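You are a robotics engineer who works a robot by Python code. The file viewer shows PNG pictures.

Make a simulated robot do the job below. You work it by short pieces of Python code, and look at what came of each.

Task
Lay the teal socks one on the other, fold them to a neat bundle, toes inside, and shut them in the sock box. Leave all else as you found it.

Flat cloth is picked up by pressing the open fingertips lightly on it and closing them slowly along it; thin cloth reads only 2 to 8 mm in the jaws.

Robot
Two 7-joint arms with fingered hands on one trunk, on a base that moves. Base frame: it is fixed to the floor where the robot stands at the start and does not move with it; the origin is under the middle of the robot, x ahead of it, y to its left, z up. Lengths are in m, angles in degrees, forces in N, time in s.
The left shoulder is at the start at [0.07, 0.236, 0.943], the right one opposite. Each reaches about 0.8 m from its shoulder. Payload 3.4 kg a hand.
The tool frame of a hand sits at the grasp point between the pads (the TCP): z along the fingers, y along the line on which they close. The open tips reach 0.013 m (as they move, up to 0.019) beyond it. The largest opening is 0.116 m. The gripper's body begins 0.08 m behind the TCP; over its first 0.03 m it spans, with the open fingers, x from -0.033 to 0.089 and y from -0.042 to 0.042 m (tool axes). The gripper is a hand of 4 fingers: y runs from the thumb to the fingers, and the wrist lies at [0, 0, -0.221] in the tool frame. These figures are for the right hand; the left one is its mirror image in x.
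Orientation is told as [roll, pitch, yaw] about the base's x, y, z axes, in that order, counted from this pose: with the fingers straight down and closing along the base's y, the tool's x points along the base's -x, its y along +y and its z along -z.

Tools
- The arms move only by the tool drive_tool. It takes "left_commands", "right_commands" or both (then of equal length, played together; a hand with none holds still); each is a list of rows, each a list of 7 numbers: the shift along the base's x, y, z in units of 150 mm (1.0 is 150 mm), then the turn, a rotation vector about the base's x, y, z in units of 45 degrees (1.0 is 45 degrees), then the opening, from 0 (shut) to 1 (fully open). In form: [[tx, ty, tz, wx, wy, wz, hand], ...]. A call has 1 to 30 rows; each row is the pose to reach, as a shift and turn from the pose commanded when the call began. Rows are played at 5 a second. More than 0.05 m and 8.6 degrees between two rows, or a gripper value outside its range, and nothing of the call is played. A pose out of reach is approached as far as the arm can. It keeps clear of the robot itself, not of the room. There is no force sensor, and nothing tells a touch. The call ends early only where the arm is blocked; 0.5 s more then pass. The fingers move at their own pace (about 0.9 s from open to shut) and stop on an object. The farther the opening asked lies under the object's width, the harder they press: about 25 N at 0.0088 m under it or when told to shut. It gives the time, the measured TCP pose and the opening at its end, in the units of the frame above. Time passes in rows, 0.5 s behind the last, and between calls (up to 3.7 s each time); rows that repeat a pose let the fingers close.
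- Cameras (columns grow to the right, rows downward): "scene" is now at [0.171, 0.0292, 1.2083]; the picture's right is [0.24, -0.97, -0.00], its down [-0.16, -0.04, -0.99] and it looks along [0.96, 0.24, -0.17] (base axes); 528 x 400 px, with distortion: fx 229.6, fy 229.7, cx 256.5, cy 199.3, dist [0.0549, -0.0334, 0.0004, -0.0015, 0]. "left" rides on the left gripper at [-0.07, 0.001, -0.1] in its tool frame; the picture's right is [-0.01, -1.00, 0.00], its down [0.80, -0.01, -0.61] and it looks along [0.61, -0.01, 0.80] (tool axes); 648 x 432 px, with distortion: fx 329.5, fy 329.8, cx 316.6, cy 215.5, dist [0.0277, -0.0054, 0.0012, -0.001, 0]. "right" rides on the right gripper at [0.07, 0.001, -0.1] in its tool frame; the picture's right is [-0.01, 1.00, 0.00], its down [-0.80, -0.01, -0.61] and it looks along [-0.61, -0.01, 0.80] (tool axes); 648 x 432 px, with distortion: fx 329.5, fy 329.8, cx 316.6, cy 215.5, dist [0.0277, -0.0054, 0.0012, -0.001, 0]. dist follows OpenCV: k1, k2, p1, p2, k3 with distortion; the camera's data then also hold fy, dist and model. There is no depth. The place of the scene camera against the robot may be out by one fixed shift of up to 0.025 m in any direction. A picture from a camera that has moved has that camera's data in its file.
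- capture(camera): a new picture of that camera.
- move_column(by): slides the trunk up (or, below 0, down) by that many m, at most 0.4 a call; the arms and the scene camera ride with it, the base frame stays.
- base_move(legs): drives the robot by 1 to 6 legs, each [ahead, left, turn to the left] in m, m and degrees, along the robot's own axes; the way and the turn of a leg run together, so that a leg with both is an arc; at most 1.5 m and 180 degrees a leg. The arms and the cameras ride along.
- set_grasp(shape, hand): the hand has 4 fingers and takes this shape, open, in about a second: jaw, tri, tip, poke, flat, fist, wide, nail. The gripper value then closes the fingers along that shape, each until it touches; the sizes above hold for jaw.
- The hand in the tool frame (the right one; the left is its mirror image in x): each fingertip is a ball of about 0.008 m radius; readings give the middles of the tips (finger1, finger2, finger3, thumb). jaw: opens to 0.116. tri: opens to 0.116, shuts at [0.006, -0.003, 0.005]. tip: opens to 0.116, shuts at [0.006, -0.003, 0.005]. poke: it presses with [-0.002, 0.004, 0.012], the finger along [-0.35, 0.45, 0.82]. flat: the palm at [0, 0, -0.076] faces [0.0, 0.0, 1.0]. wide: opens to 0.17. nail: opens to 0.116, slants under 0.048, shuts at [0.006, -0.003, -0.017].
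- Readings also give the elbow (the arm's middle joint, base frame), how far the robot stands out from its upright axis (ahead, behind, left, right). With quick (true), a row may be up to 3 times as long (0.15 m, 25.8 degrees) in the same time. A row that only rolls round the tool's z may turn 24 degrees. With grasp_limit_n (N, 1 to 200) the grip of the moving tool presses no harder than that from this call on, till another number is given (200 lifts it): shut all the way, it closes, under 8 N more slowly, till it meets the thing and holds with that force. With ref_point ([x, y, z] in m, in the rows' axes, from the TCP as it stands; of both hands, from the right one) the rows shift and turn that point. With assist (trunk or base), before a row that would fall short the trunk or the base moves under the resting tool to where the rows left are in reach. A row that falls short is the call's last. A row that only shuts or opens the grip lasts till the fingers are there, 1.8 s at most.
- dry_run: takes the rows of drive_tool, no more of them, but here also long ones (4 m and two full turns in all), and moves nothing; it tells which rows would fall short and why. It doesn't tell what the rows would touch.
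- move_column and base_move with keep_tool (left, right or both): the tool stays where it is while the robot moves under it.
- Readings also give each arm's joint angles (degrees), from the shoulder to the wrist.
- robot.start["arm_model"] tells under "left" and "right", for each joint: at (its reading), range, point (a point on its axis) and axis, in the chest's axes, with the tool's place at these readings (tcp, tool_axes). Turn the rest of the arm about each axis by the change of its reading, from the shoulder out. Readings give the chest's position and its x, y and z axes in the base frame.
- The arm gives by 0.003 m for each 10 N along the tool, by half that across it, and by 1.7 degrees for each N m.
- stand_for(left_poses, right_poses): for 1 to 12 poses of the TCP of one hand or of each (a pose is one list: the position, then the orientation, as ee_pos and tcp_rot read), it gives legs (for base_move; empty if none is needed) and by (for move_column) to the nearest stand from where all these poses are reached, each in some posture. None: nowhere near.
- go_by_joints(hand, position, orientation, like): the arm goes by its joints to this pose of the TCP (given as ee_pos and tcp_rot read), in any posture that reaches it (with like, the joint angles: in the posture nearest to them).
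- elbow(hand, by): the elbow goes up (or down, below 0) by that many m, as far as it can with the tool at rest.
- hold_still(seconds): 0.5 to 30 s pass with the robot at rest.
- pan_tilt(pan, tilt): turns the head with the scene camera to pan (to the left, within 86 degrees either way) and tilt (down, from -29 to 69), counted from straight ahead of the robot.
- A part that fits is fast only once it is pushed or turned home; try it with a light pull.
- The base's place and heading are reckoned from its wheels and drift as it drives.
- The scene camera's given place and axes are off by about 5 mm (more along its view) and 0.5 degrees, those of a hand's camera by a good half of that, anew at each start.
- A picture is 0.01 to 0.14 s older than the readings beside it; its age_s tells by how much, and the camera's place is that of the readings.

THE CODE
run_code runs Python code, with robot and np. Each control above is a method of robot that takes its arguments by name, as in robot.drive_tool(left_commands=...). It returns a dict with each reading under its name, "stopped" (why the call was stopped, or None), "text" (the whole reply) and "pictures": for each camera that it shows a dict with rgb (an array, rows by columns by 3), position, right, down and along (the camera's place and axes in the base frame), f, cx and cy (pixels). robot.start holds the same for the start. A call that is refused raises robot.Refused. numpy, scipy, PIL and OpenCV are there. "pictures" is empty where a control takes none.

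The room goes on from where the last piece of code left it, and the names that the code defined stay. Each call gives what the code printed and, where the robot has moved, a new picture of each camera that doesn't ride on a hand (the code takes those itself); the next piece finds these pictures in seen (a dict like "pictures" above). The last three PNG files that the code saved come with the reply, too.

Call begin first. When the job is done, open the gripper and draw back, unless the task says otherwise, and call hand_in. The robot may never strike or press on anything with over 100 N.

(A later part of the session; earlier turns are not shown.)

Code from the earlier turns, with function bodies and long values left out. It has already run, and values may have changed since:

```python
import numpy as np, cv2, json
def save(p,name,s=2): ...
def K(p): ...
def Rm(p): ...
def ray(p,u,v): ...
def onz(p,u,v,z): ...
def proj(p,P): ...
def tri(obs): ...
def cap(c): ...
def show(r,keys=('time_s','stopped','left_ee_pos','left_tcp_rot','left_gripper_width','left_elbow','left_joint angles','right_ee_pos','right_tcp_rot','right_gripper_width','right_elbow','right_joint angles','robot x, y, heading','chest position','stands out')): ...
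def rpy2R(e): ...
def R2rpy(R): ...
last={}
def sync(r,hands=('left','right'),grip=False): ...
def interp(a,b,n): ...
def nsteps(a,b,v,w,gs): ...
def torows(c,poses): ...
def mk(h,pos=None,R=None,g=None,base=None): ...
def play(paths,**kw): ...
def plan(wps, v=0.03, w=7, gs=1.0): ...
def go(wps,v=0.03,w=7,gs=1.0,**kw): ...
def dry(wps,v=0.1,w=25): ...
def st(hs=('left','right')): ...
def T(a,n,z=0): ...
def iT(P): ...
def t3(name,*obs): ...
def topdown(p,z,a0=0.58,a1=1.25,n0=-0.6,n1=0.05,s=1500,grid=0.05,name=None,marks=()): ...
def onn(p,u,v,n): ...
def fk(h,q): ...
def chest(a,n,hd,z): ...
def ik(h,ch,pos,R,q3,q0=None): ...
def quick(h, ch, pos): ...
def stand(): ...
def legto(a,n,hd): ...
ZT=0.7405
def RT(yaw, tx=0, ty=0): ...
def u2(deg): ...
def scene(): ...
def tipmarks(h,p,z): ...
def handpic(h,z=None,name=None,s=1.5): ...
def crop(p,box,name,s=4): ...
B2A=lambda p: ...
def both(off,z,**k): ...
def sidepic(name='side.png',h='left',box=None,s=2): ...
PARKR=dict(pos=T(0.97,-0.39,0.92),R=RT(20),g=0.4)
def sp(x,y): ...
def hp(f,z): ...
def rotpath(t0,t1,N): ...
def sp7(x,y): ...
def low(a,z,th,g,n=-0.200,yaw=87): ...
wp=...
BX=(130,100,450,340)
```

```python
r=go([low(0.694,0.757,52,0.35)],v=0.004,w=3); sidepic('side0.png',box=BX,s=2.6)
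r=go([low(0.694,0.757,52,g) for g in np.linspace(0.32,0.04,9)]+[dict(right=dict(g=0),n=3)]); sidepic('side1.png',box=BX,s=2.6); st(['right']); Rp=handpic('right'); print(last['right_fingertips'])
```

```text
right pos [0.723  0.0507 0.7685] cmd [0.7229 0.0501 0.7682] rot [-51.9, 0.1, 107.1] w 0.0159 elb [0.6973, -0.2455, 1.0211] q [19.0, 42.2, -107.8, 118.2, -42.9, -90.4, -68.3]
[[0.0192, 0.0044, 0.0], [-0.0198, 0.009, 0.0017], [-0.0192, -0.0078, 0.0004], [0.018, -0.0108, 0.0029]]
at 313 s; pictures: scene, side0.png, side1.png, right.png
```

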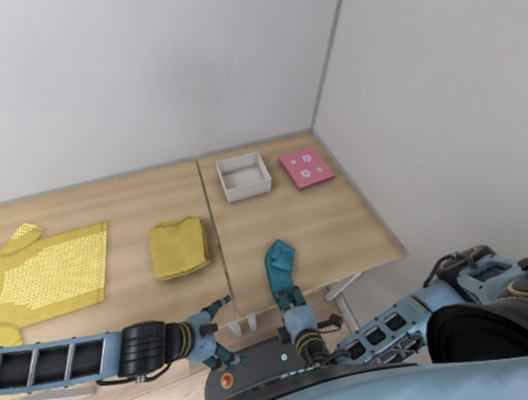

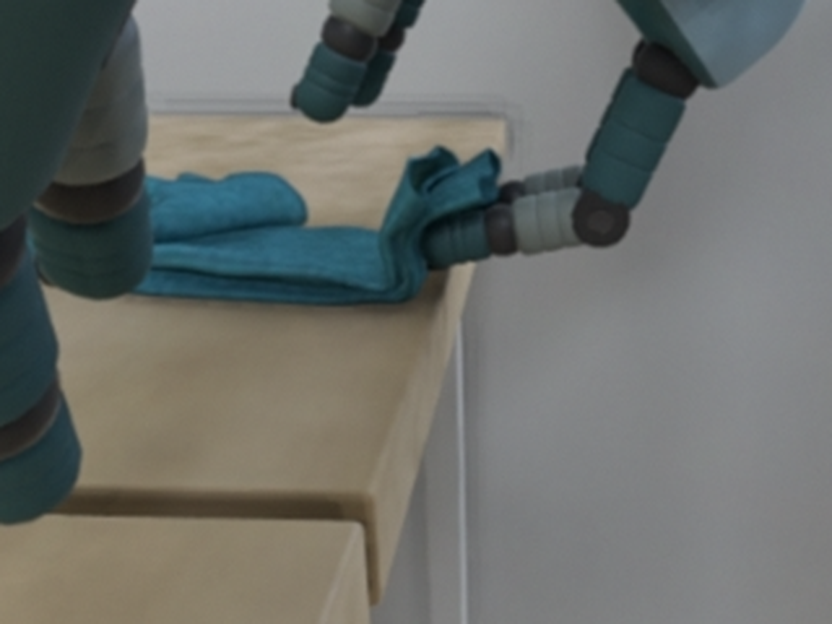

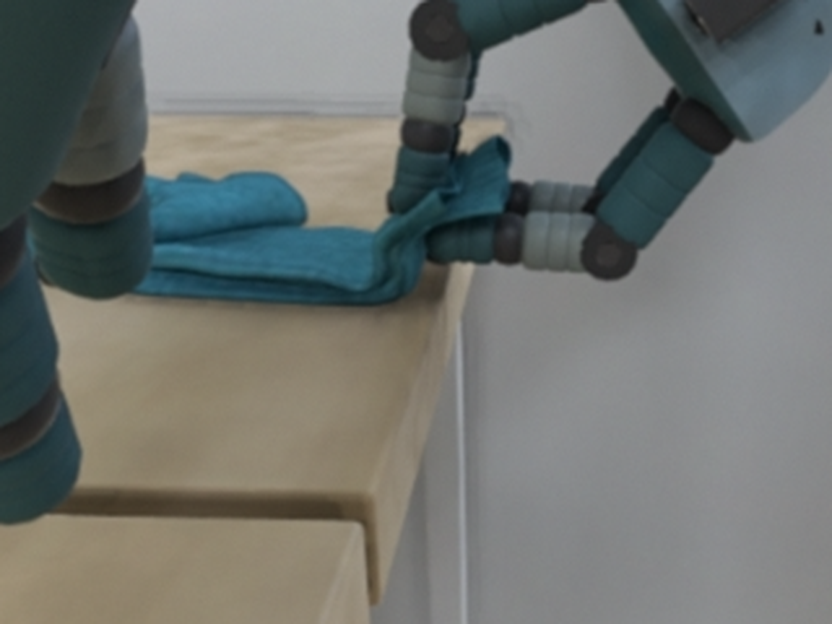

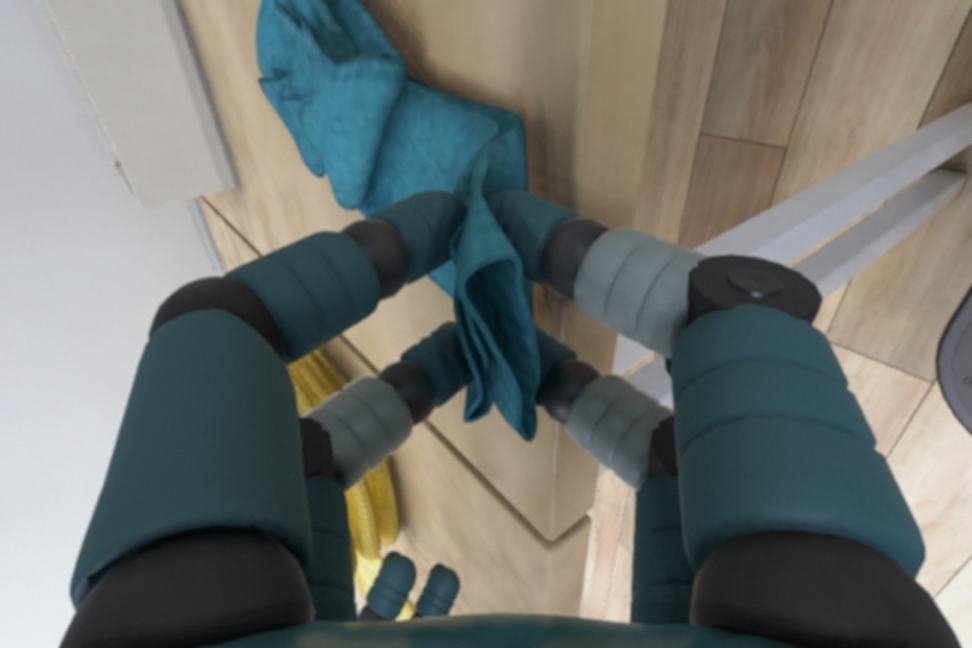

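```python
SIDE5=dict(pos=T(0.82,-0.06,0.825),R=RT(75,0,28),g=1)
r=go([dict(left=dict(pos=T(0.68,-0.03,0.84))),dict(left=SIDE5)],v=0.02)
wp=[dict(right=dict(pos=T(0.698,-0.199,0.795),R=RT(84,45))),dict(right=dict(pos=T(0.722,-0.202,0.817),R=RT(79,30))),dict(right=dict(pos=T(0.752,-0.208,0.830),R=RT(74,10)))]
print(dry(wp))
BX=(150,50,500,290)
for i,w_ in enumerate(wp):
    r=go([w_],v=0.005,w=3); print(iT(last['right_elbow'])); st(['right']); sidepic(f'side{i}.png',box=BX,s=2.6)
    if r['stopped']: break
```

```text
every row is in reach
right fingertips at the last pose, as now bent (base frame): [[0.774, 0.042, 0.829], [0.767, 0.08, 0.827], [0.784, 0.081, 0.831], [0.79, 0.045, 0.83]]
[ 0.57369728 -0.47687512  1.0266    ]
right pos [0.7226 0.0507 0.7957] cmd [0.724  0.0517 0.795 ] rot [-45.3, 0.0, 104.0] w 0.0158 elb [0.7022, -0.2519, 1.0266] q [20.0, 44.1, -103.6, 127.5, -33.3, -93.6, -73.5]
[ 0.59753162 -0.48448593  1.0449    ]
right pos [0.747  0.0579 0.8182] cmd [0.7475 0.0571 0.817 ] rot [-29.9, 0.0, 99.2] w 0.0153 elb [0.7272, -0.2509, 1.0449] q [25.1, 46.7, -90.2, 135.2, -4.5, -93.9, -80.3]
[ 0.62088885 -0.48755996  1.0612    ]
right pos [0.7759 0.0626 0.8296] cmd [0.7778 0.0617 0.83  ] rot [-10.0, 0.0, 93.8] w 0.0153 elb [0.7502, -0.2458, 1.0612] q [31.3, 47.6, -73.5, 130.7, 32.5, -92.0, -87.7]
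at 322 s; pictures: scene, side0.png, side1.png, side2.png
```

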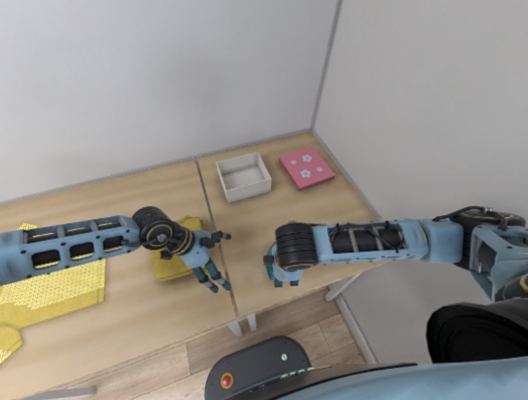

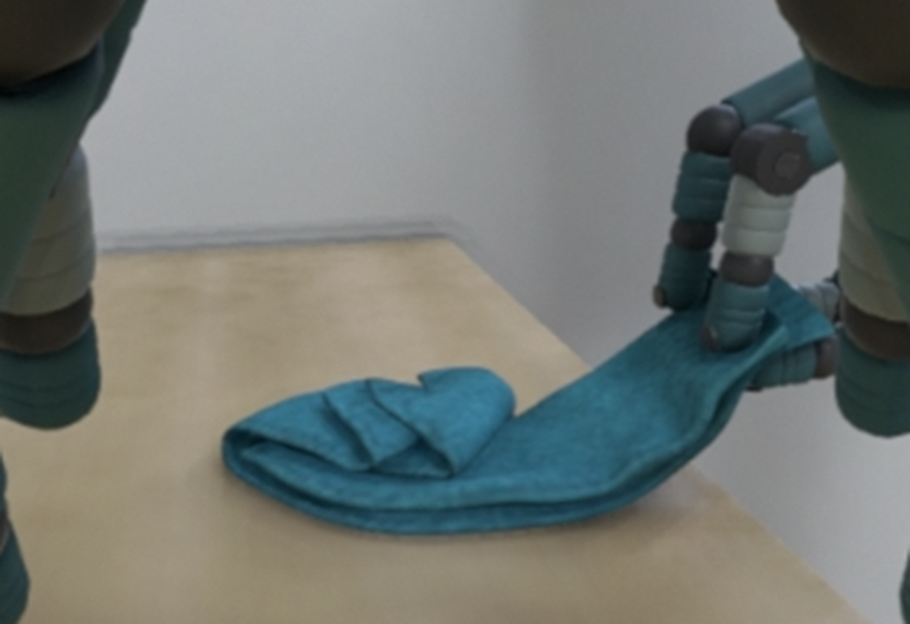

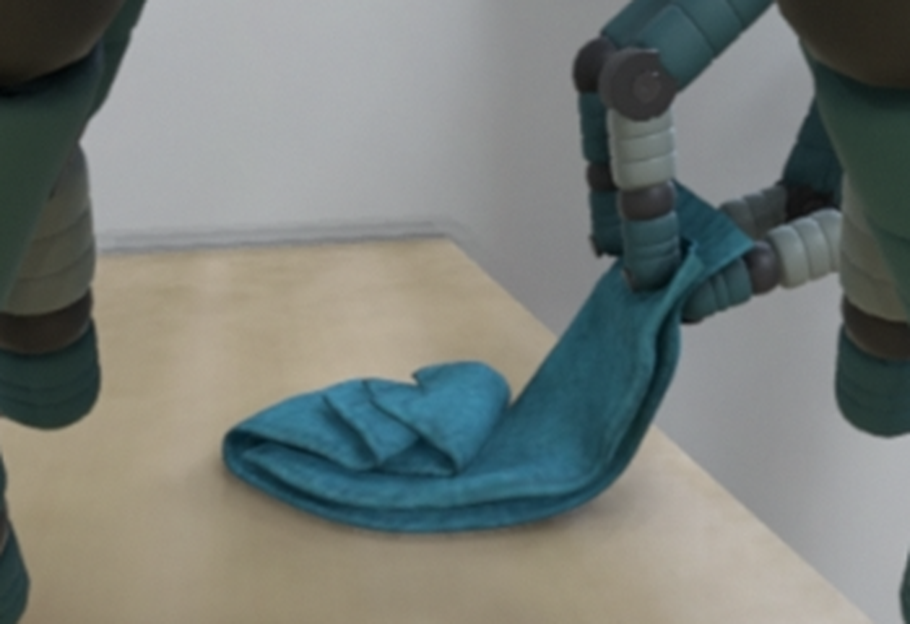

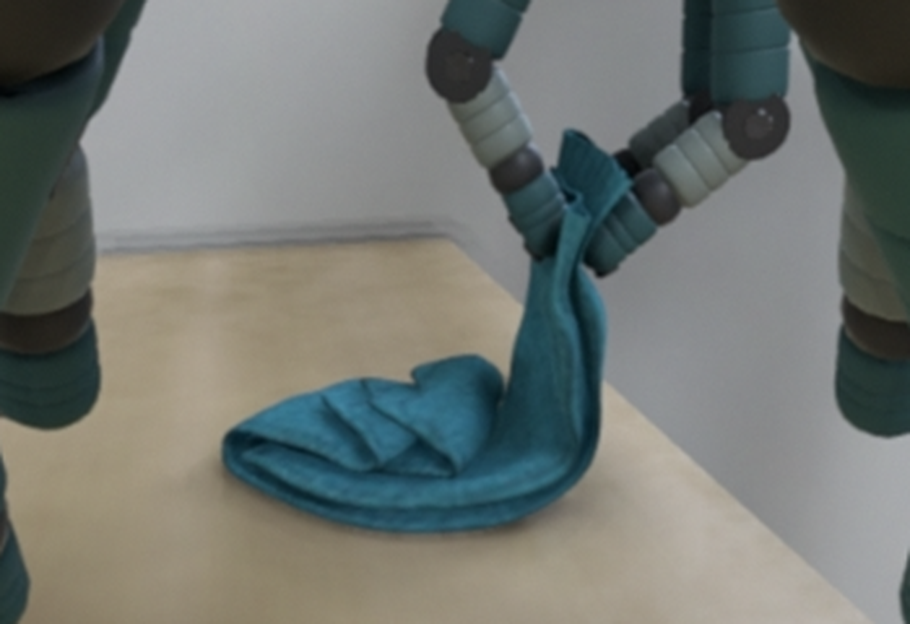

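```python
r=go([dict(right=dict(pos=T(0.778,-0.218,0.828),R=RT(70,-12)))],v=0.005,w=3); print(iT(last['right_elbow'])); st(['right']); sidepic('side0.png',box=BX,s=2.6)
r=robot.elbow(hand='right',by=0.08); print(r['stopped'],iT(r['right_elbow']))
r=robot.move_column(by=-0.06,keep_tool='both'); print(r['stopped']); sync(r); st(); print(iT(last['right_elbow']))
wp=[dict(right=dict(pos=T(0.802,-0.230,0.815),R=RT(65,-36))),dict(right=dict(pos=T(0.815,-0.237,0.797),R=RT(62,-52)))]
print(dry(wp))
for i,w_ in enumerate(wp):
    r=go([w_],v=0.005,w=3); print(iT(last['right_elbow'])); st(['right']); sidepic(f'side{i+1}.png',box=BX,s=2.6)
    if r['stopped']: break
```

```text
[ 0.64324075 -0.48111615  1.0663    ]
right pos [0.8056 0.0605 0.828 ] cmd [0.8056 0.0612 0.828 ] rot [12.0, 0.0, 89.8] w 0.0146 elb [0.769, -0.2321, 1.0663] q [35.4, 45.3, -63.2, 112.8, 62.8, -91.4, -101.2]
None [ 0.69193548 -0.49351869  1.1457    ]
None
left pos [0.7917 0.2232 0.8271] cmd [0.7917 0.2232 0.8271] rot [0.1, 27.8, 95.1] w 0.116 elb [0.5968, 0.5347, 1.1483] q [86.3, 34.6, -112.9, 107.1, -81.7, 44.2, 49.4]
right pos [0.8054 0.0602 0.8285] cmd [0.8054 0.0602 0.8285] rot [12.0, -0.1, 89.9] w 0.0146 elb [0.8198, -0.2369, 1.1146] q [72.5, 52.0, -95.4, 119.5, 82.8, -79.0, -92.3]
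[ 0.68933544 -0.5030013   1.1146    ]
every row is in reach
right fingertips at the last pose, as now bent (base frame): [[0.84, 0.038, 0.8], [0.841, 0.076, 0.803], [0.852, 0.075, 0.791], [0.849, 0.038, 0.787]]
[ 0.70200401 -0.47930515  1.0912    ]
right pos [0.8317 0.0595 0.8146] cmd [0.8323 0.0582 0.815 ] rot [35.9, -0.1, 85.0] w 0.0146 elb [0.8236, -0.2103, 1.0912] q [66.8, 45.6, -90.6, 91.1, 107.0, -85.9, -113.2]
[ 0.71809312 -0.4450416   1.0638    ]
right pos [0.8457 0.0557 0.796 ] cmd [0.8469 0.056  0.797 ] rot [51.8, -0.2, 82.1] w 0.0141 elb [0.827, -0.1726, 1.0638] q [61.5, 36.3, -88.3, 66.0, 117.9, -96.3, -126.5]
at 335 s; pictures: scene, side0.png, side1.png, side2.png
```

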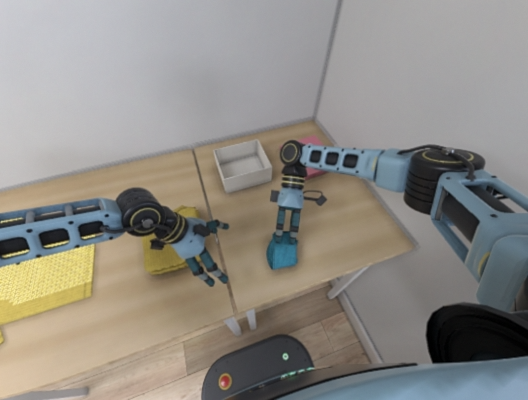

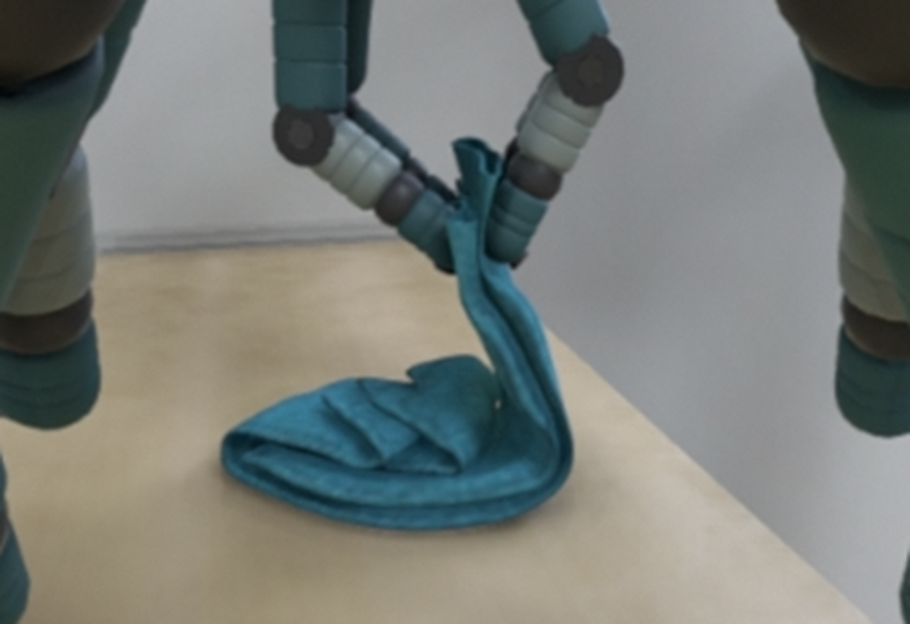

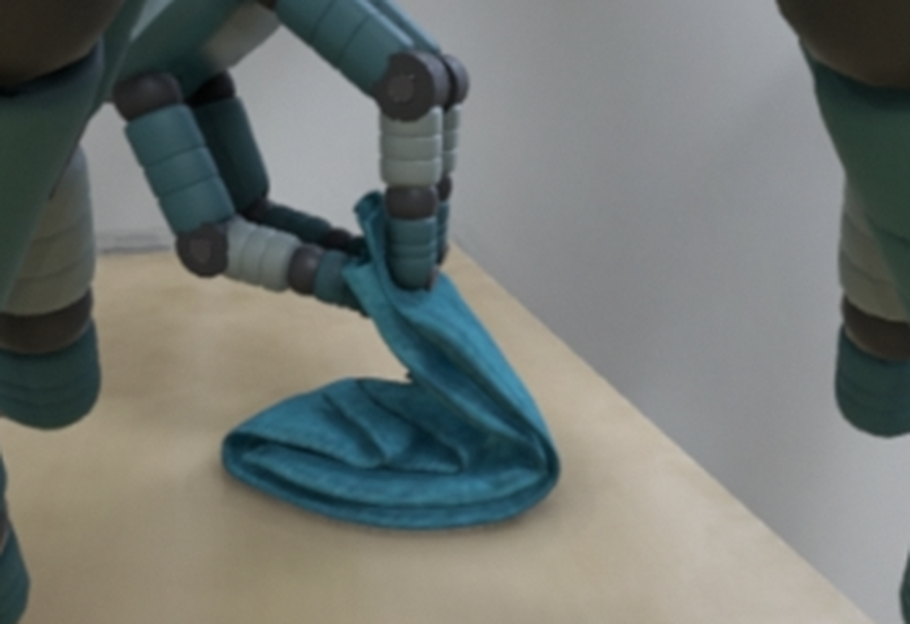

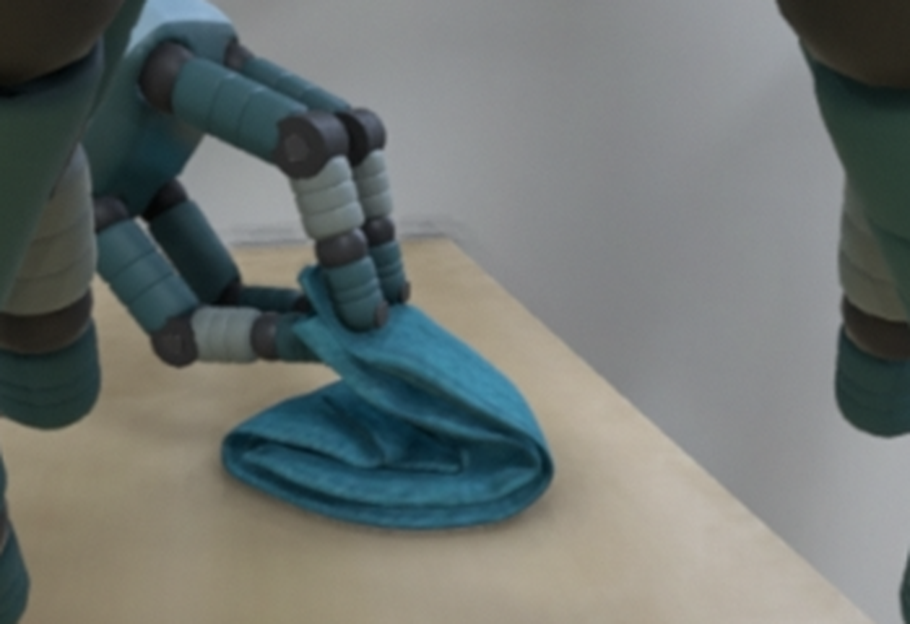

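```python
wp=[dict(right=dict(pos=T(0.827,-0.243,0.788),R=RT(61,-60)))]
print(dry(wp)); r=go(wp,v=0.003,w=2); st(['right']); sidepic('side0.png',box=BX,s=2.6); Rp=handpic('right'); crop(scene(),(230,190,340,300),'s1.png',8)
```

```text
every row is in reach
right fingertips at the last pose, as now bent (base frame): [[0.853, 0.037, 0.792], [0.855, 0.075, 0.795], [0.865, 0.073, 0.782], [0.86, 0.037, 0.778]]
right pos [0.8592 0.0546 0.7876] cmd [0.8602 0.0545 0.788 ] rot [59.8, -0.1, 80.9] w 0.0141 elb [0.8259, -0.126, 1.0462] q [59.5, 26.9, -87.4, 45.1, 121.0, -105.4, -135.4]
at 342 s; pictures: scene, side0.png, right.png, s1.png
```

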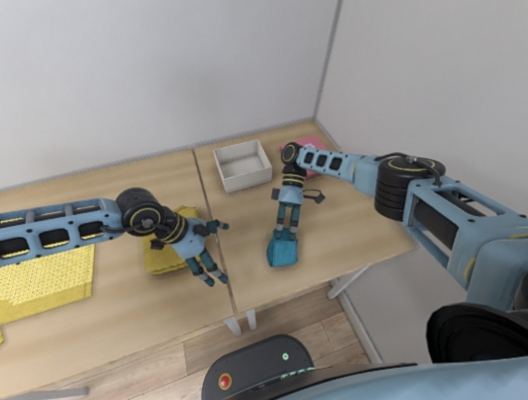

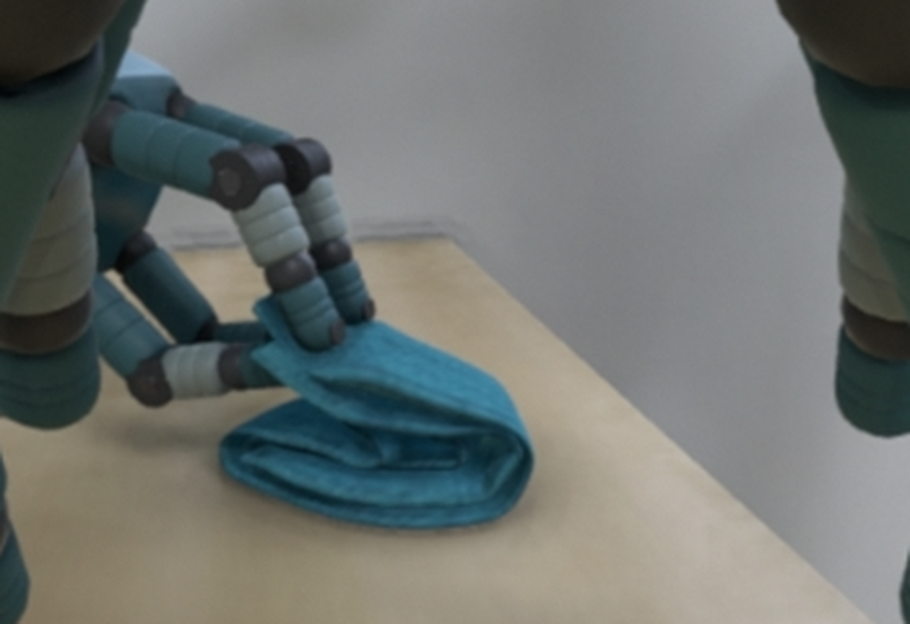

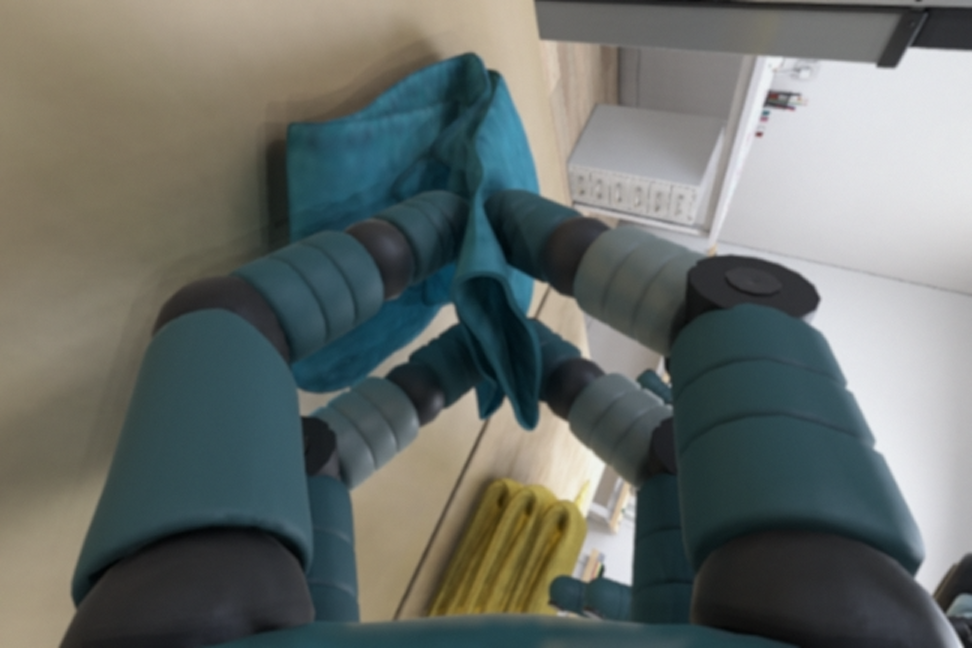

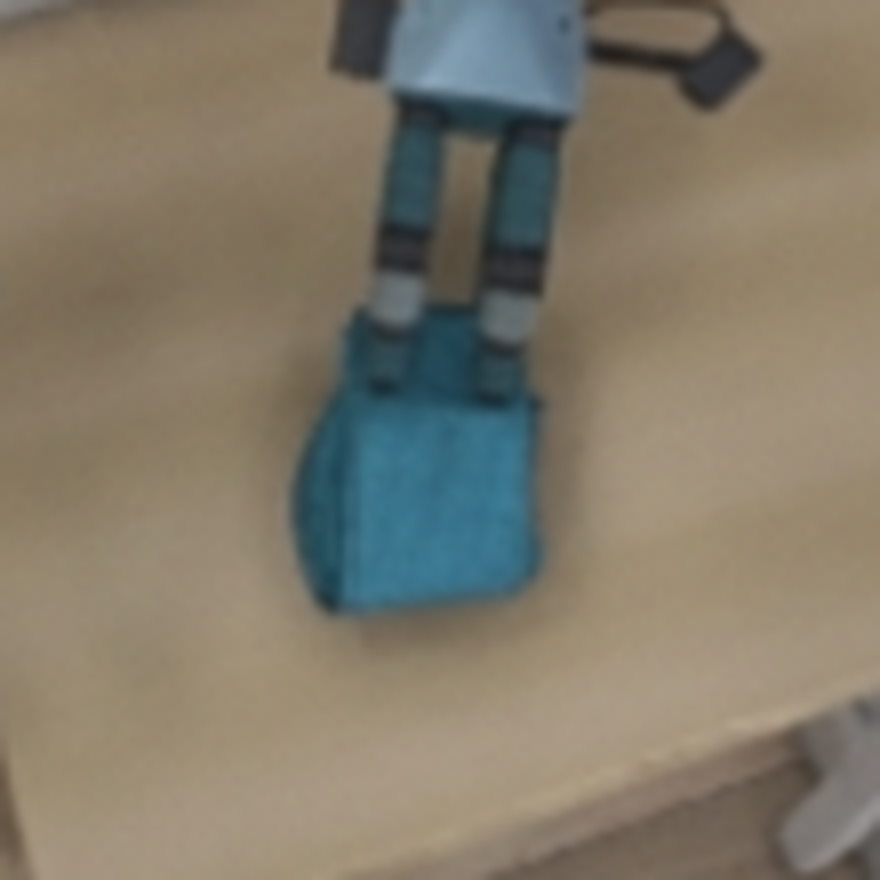

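```python
fl=u2(-29); q0=np.array([0.830,-0.242])
wp=[dict(right=dict(pos=T(*q0,0.786))),dict(right=dict(pos=T(*(q0-0.003*fl),0.792),g=0.25),n=5)]
r=go(wp,v=0.003,w=2); sidepic('side0.png',box=BX,s=2.6)
wp=[dict(right=dict(pos=T(*(q0+0.028*fl),0.790),R=RT(61,-52))),dict(right=dict(pos=T(*(q0+0.06*fl),0.795),R=RT(61,-42)))]
print(dry(wp)); r=go(wp[:1],v=0.004,w=3); sidepic('side1.png',box=BX,s=2.6)
r=go(wp[1:],v=0.005,w=3); st(['right']); sidepic('side2.png',box=BX,s=2.6)
```

```text
every row is in reach
right fingertips at the last pose, as now bent (base frame): [[0.899, 0.032, 0.806], [0.904, 0.069, 0.806], [0.938, 0.064, 0.775], [0.931, 0.027, 0.776]]
right pos [0.9225 0.0468 0.7934] cmd [0.922  0.0471 0.795 ] rot [41.9, 0.1, 81.1] w 0.0282 elb [0.8391, -0.1445, 1.0755] q [67.7, 31.3, -91.0, 52.3, 113.7, -96.4, -132.9]
at 351 s; pictures: scene, side0.png, side1.png, side2.png
```

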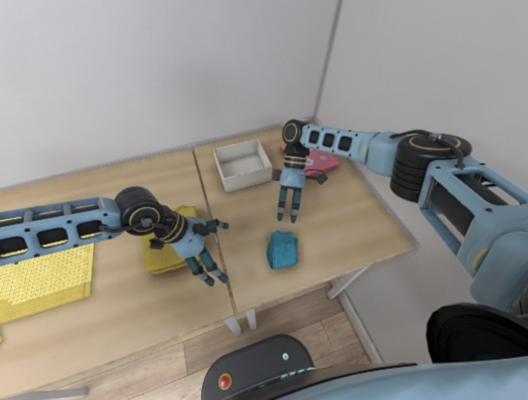

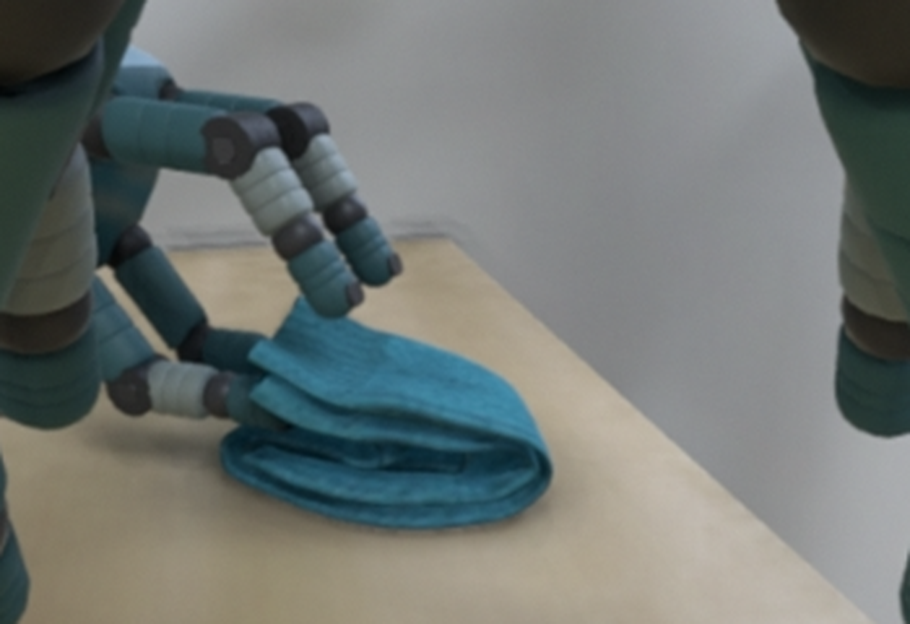

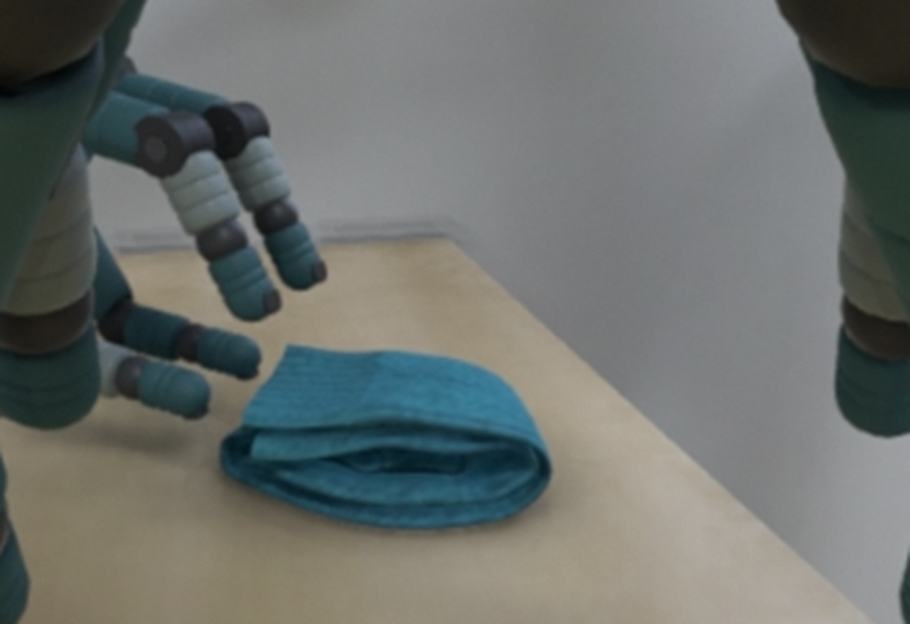

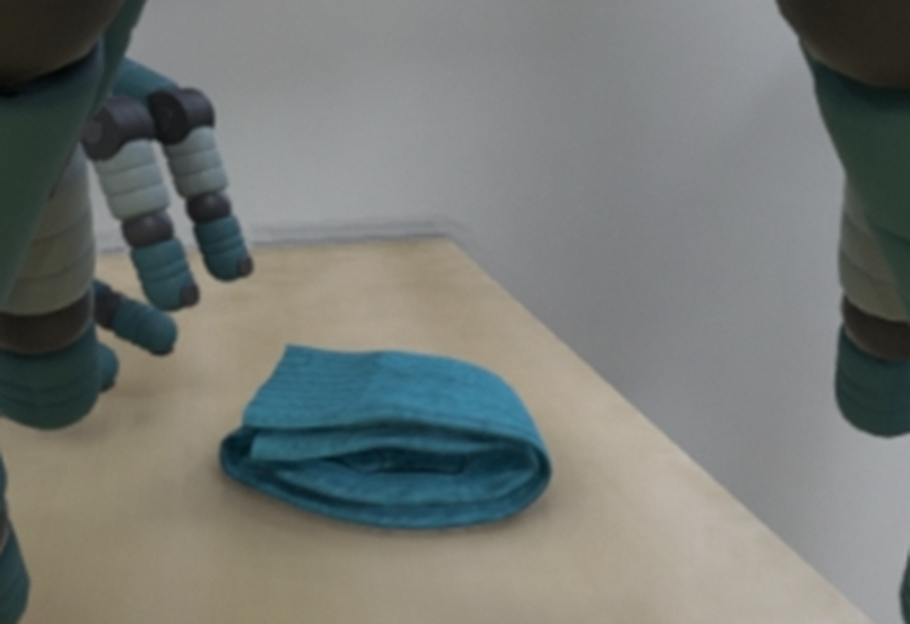

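```python
r=go([dict(right=dict(pos=T(0.89,-0.275,0.85),R=RT(61,-25)))]); print(iT(last['right_elbow']))
r=go([dict(right=dict(pos=T(0.83,-0.26,0.84),R=RT(66,0),g=1))]); print(iT(last['right_elbow'])); R9=handpic('right')
r=go([dict(right=dict(pos=T(0.92,-0.28,0.90),R=RT(50),g=0.6)),dict(right=PARKR)]); print(iT(last['right_elbow']))
r=robot.elbow(hand='right',by=0.06); print(iT(r['right_elbow']))
wp=[dict(left=dict(pos=T(0.84,-0.11,0.88),R=RT(40))),dict(left=dict(pos=T(0.83,-0.21,0.86),R=RT(0,0,-28)))]; print(dry(wp)); r=go(wp)
kw=dict(a0=0.70,a1=0.92,n0=-0.34,n1=-0.12,s=4000)
L2=handpic('left'); topdown(L2,ZT+0.02,name='tdL.png',**kw);
```

```text
[ 0.71698139 -0.47762648  1.1222    ]
[ 0.68083917 -0.51640366  1.131     ]
[ 0.68905837 -0.51545775  1.1575    ]
[ 0.69487928 -0.50618968  1.219     ]
every row is in reach
left fingertips at the last pose, as now bent (base frame): [[0.848, 0.155, 0.864], [0.816, 0.144, 0.846], [0.861, 0.02, 0.846], [0.892, 0.031, 0.864]]
at 362 s; pictures: scene, right.png, left.png, tdL.png
```

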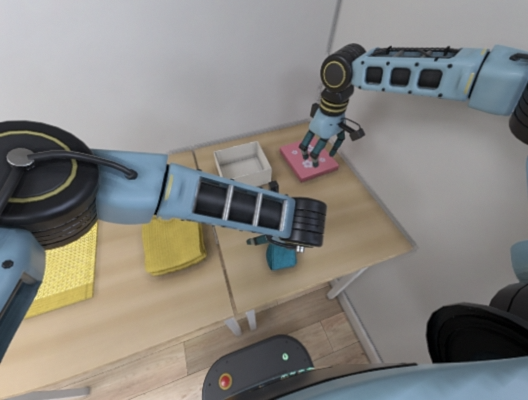

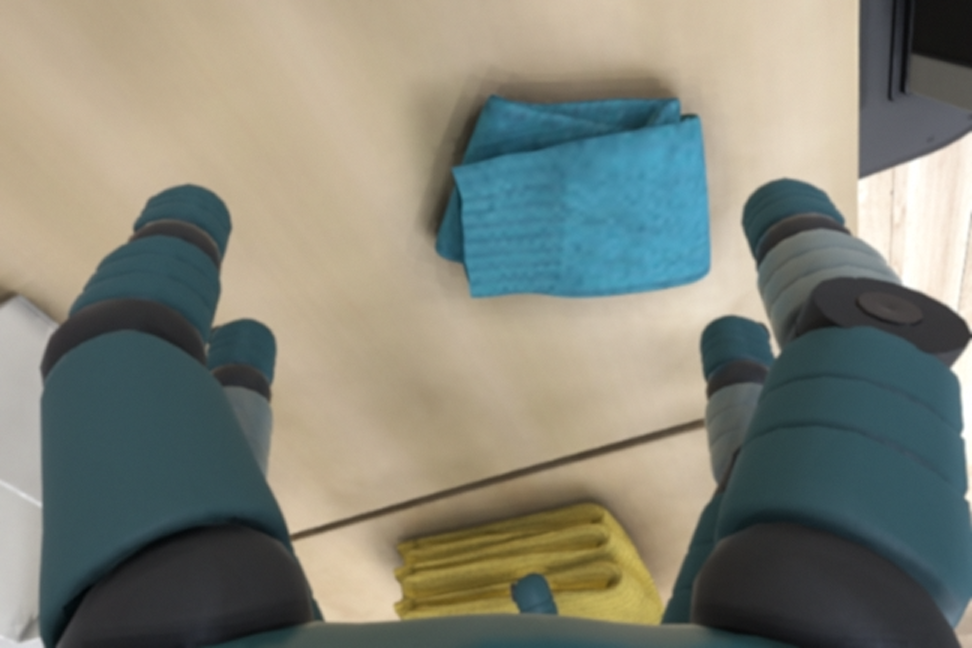

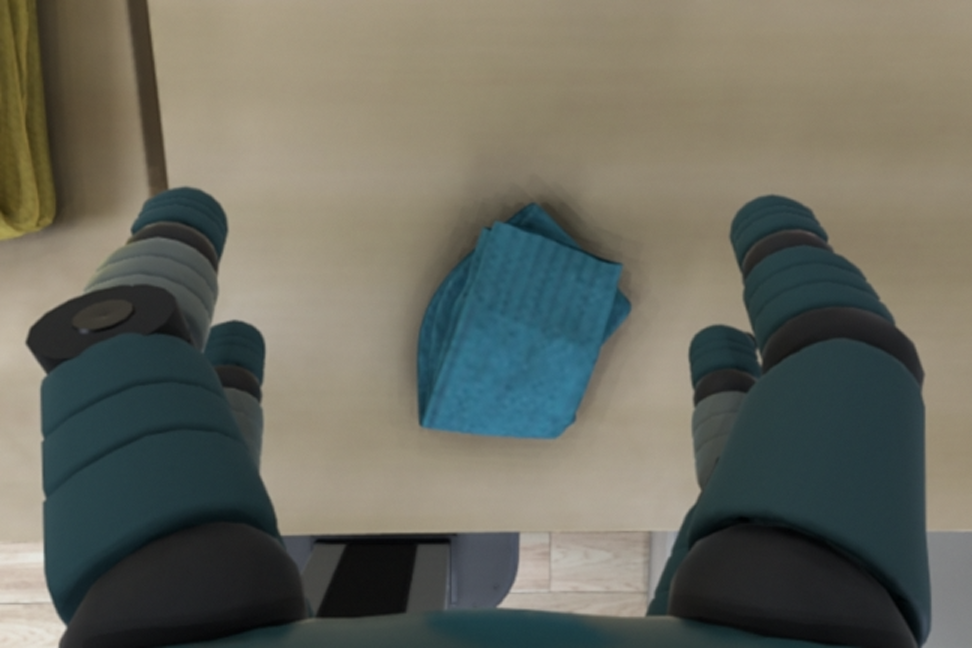

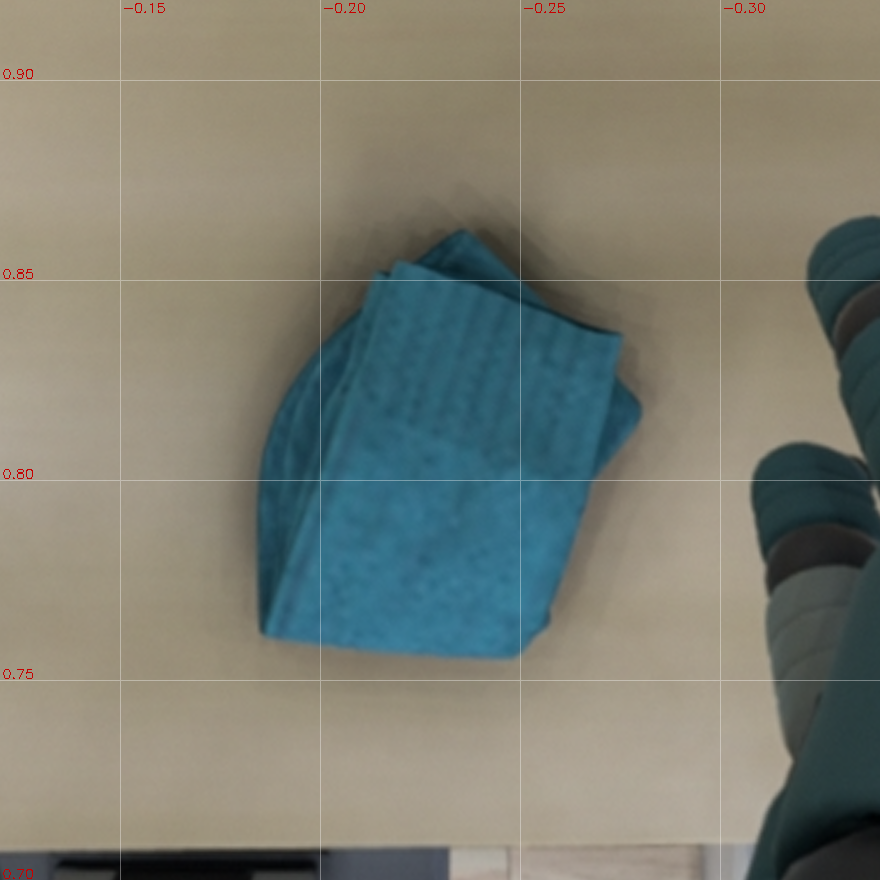

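```python
r=go([dict(left=dict(pos=T(0.83,-0.08,0.88),R=RT(40))),dict(left=dict(pos=T(0.78,-0.01,0.85),R=RT(85,0,28)))])
c0=np.array([0.806,-0.223])
wp=[dict(right=dict(pos=T(0.90,-0.25,0.88),R=RT(-10),g=0.09)),dict(right=dict(pos=T(*c0,0.81),R=RT(-22)))]
for w_ in wp: r=go([w_]); print(iT(last['right_elbow']))
Rp=handpic('right',ZT+0.025,name='r0.png')
r=go([dict(right=dict(pos=T(*c0,0.772)))],v=0.006)
for z in [0.769,0.766,0.764]:
    r=go([dict(right=dict(pos=T(*c0,z)))]); print(z,round(r['right_ee_pos'][2]-z,4),r['right_tcp_rot'],np.array(r['right_fingertips'])[:,2])
Rp=handpic('right',name='r1.png'); sidepic('side1.png',box=BX,s=2.6)
```

```text
[ 0.72537264 -0.47269931  1.2224    ]
[ 0.72578306 -0.47157168  1.1886    ]
0.769 0.0006 [-0.1, 0.3, -2.1] [0.0031 0.0047 0.0036 0.0045]
0.766 0.0002 [-0.1, 0.2, -2.1] [0.0031 0.0047 0.0036 0.0045]
0.764 0.0012 [-0.1, 0.0, -1.9] [0.005  0.0036 0.0049 0.0047]
at 373 s; pictures: scene, r0.png, r1.png, side1.png
```

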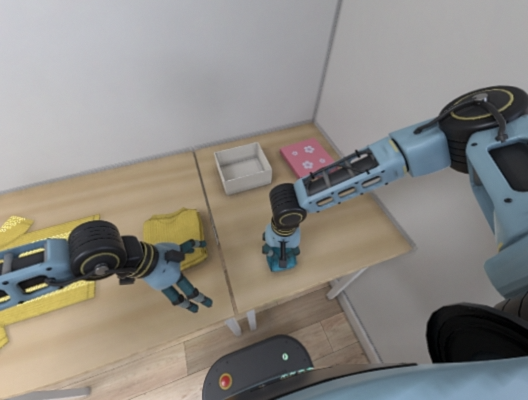

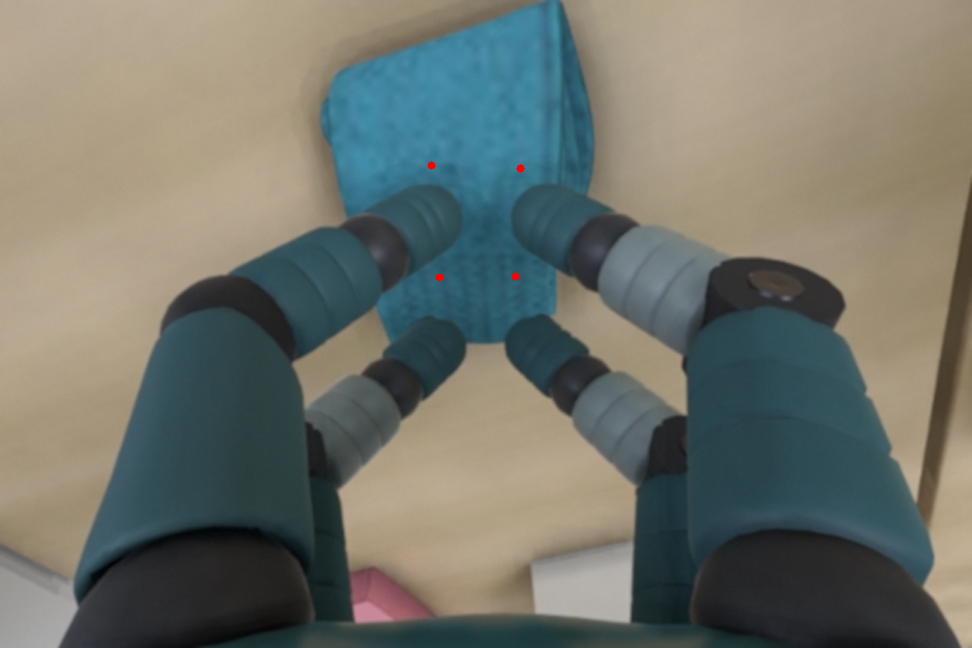

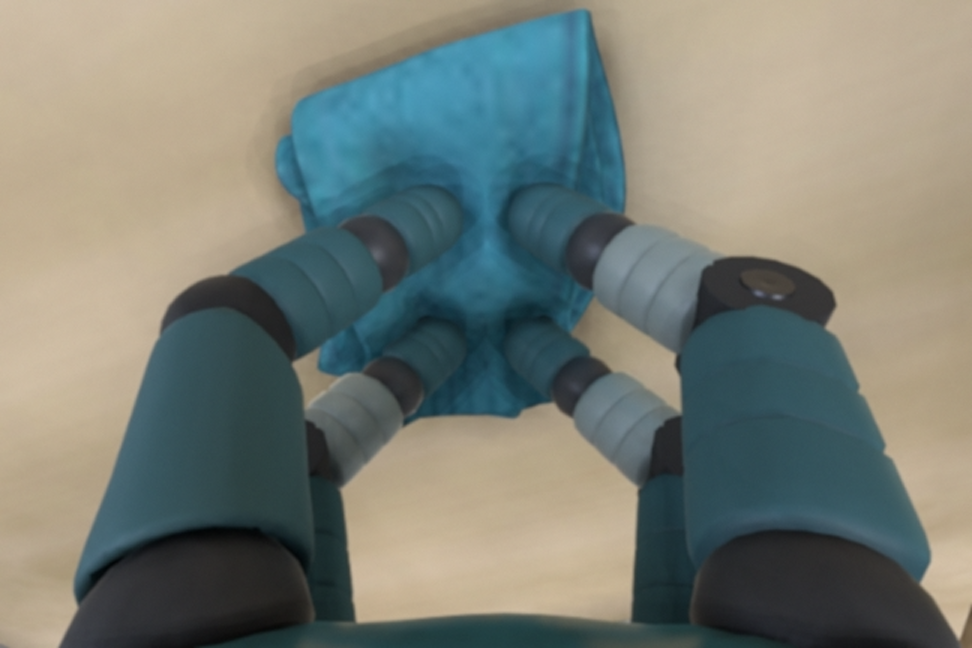

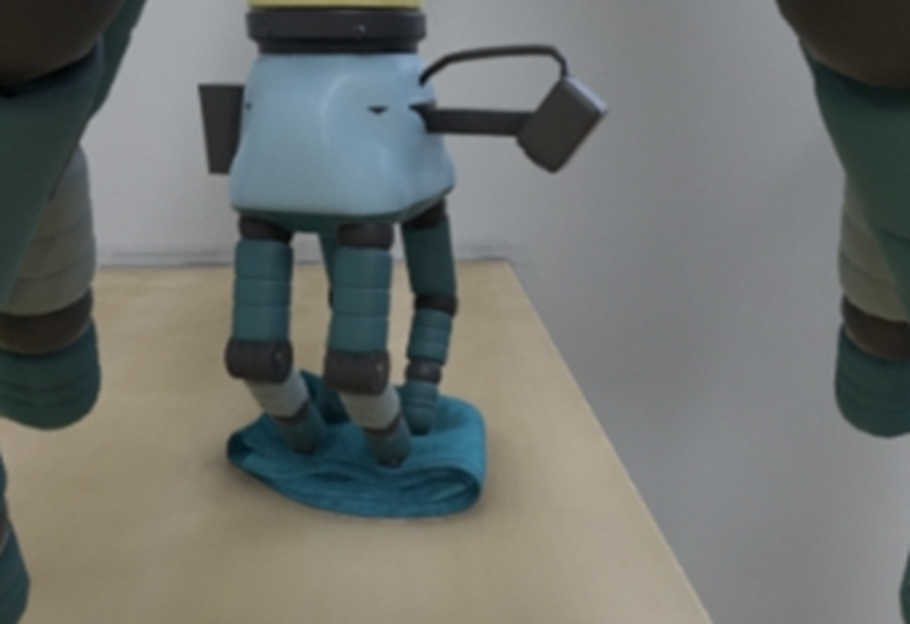

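```python
r=go([dict(right=dict(pos=T(0.785,-0.215,0.7645),R=RT(-88)))],v=0.004,w=3.5)
r=go([dict(right=dict(pos=T(0.745,-0.21,0.7645)))],v=0.004); st(['right']); print(iT(last['right_elbow']))
Rp=handpic('right',name='r1.png'); topdown(Rp,ZT+0.003,a0=0.65,a1=0.85,n0=-0.30,n1=-0.12,s=4000,name='tdR.png'); sidepic('side1.png',box=(200,50,550,290),s=2.6)
```

```text
right pos [0.7708 0.0584 0.7655] cmd [0.7719 0.0575 0.7645] rot [0.1, -0.1, -67.9] w 0.0051 elb [0.8368, -0.2047, 1.1242] q [76.6, 44.4, -118.3, 124.0, 58.4, -66.1, 86.9]
[ 0.71632326 -0.47855754  1.1242    ]
at 380 s; pictures: scene, r1.png, tdR.png, side1.png
```

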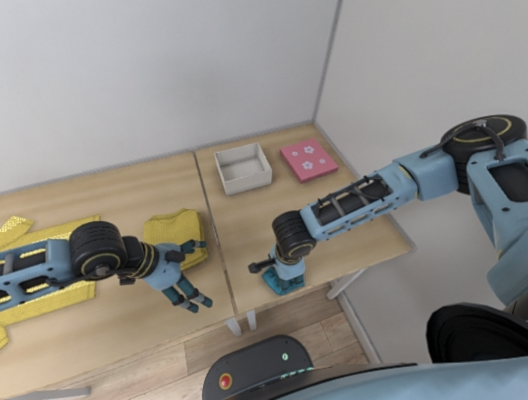

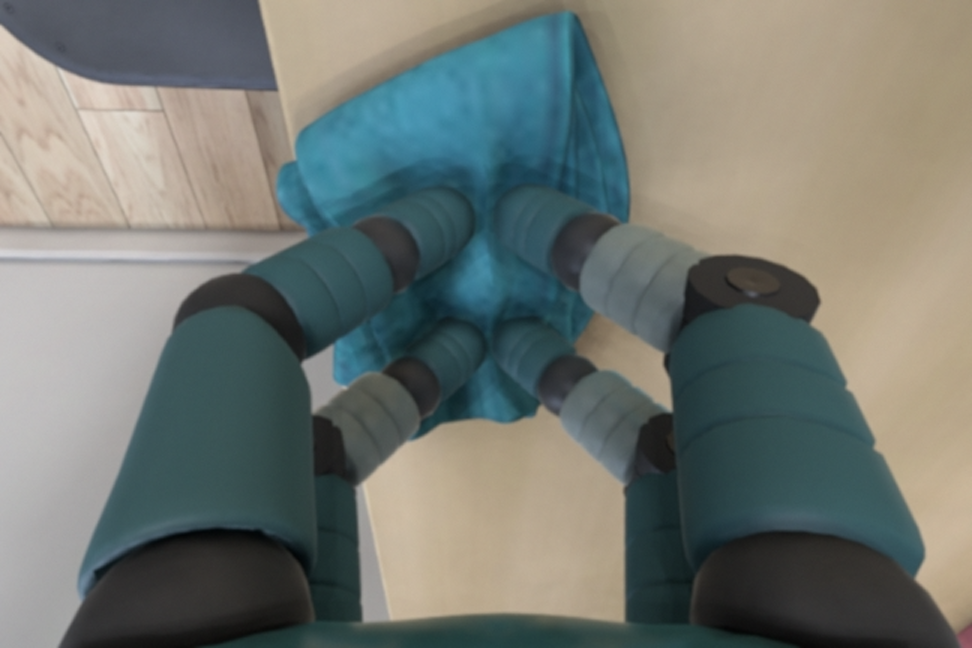

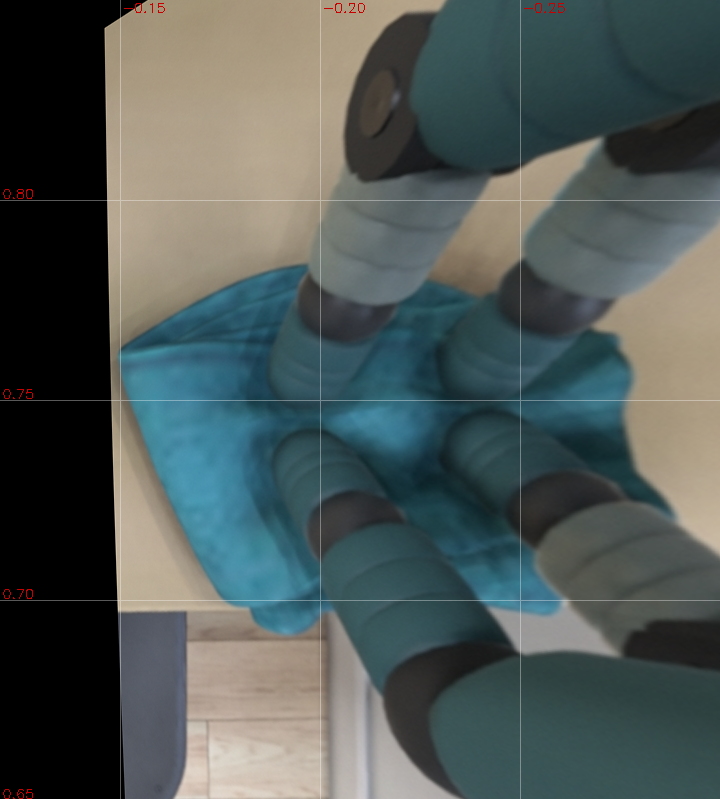

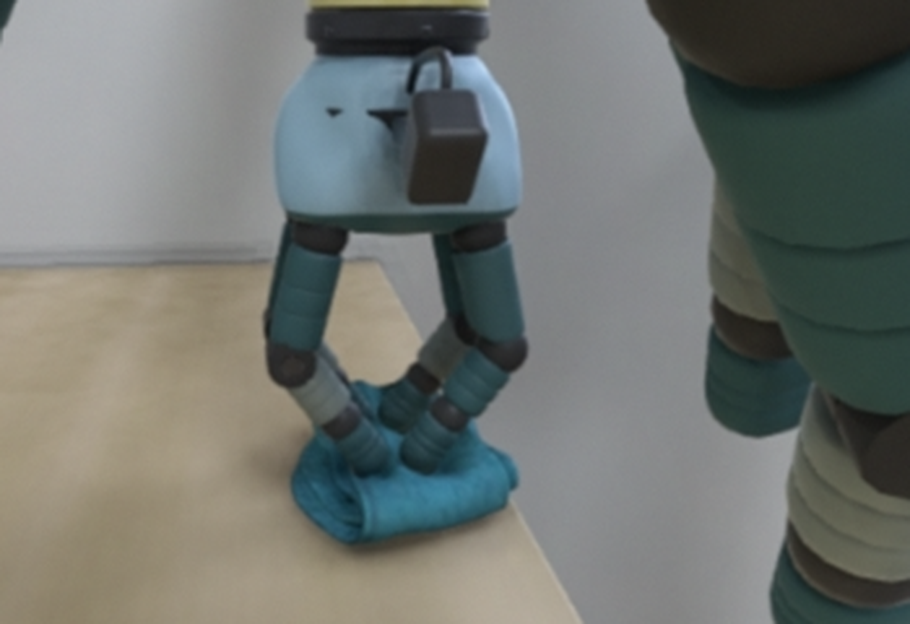

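```python
r=go([dict(right=dict(pos=T(0.717,-0.21,0.7645),g=0.12))],v=0.004); st(['right']); print(iT(last['right_elbow']))
r=go([dict(right=dict(pos=T(0.717,-0.21,0.767),g=0.15),n=3),dict(right=dict(pos=T(0.717,-0.21,0.79)))],v=0.003)
sidepic('side0.png',box=(200,50,550,290),s=2.6)
r=go([dict(right=dict(pos=T(0.717,-0.21,0.82),g=0.7))],v=0.008); print(iT(last['right_elbow']))
R10=handpic('right',name='r1.png'); topdown(R10,ZT+0.01,a0=0.63,a1=0.83,n0=-0.30,n1=-0.12,s=4000,name='tdR.png')
```

```text
right pos [0.7438 0.0482 0.7651] cmd [0.7456 0.0479 0.7645] rot [0.0, -0.1, -67.9] w 0.0129 elb [0.8289, -0.211, 1.1208] q [76.3, 45.3, -120.8, 128.8, 54.6, -66.9, 91.8]
[ 0.70674496 -0.48177564  1.1208    ]
[ 0.70698853 -0.49601785  1.1476    ]
at 386 s; pictures: scene, side0.png, r1.png, tdR.png
```

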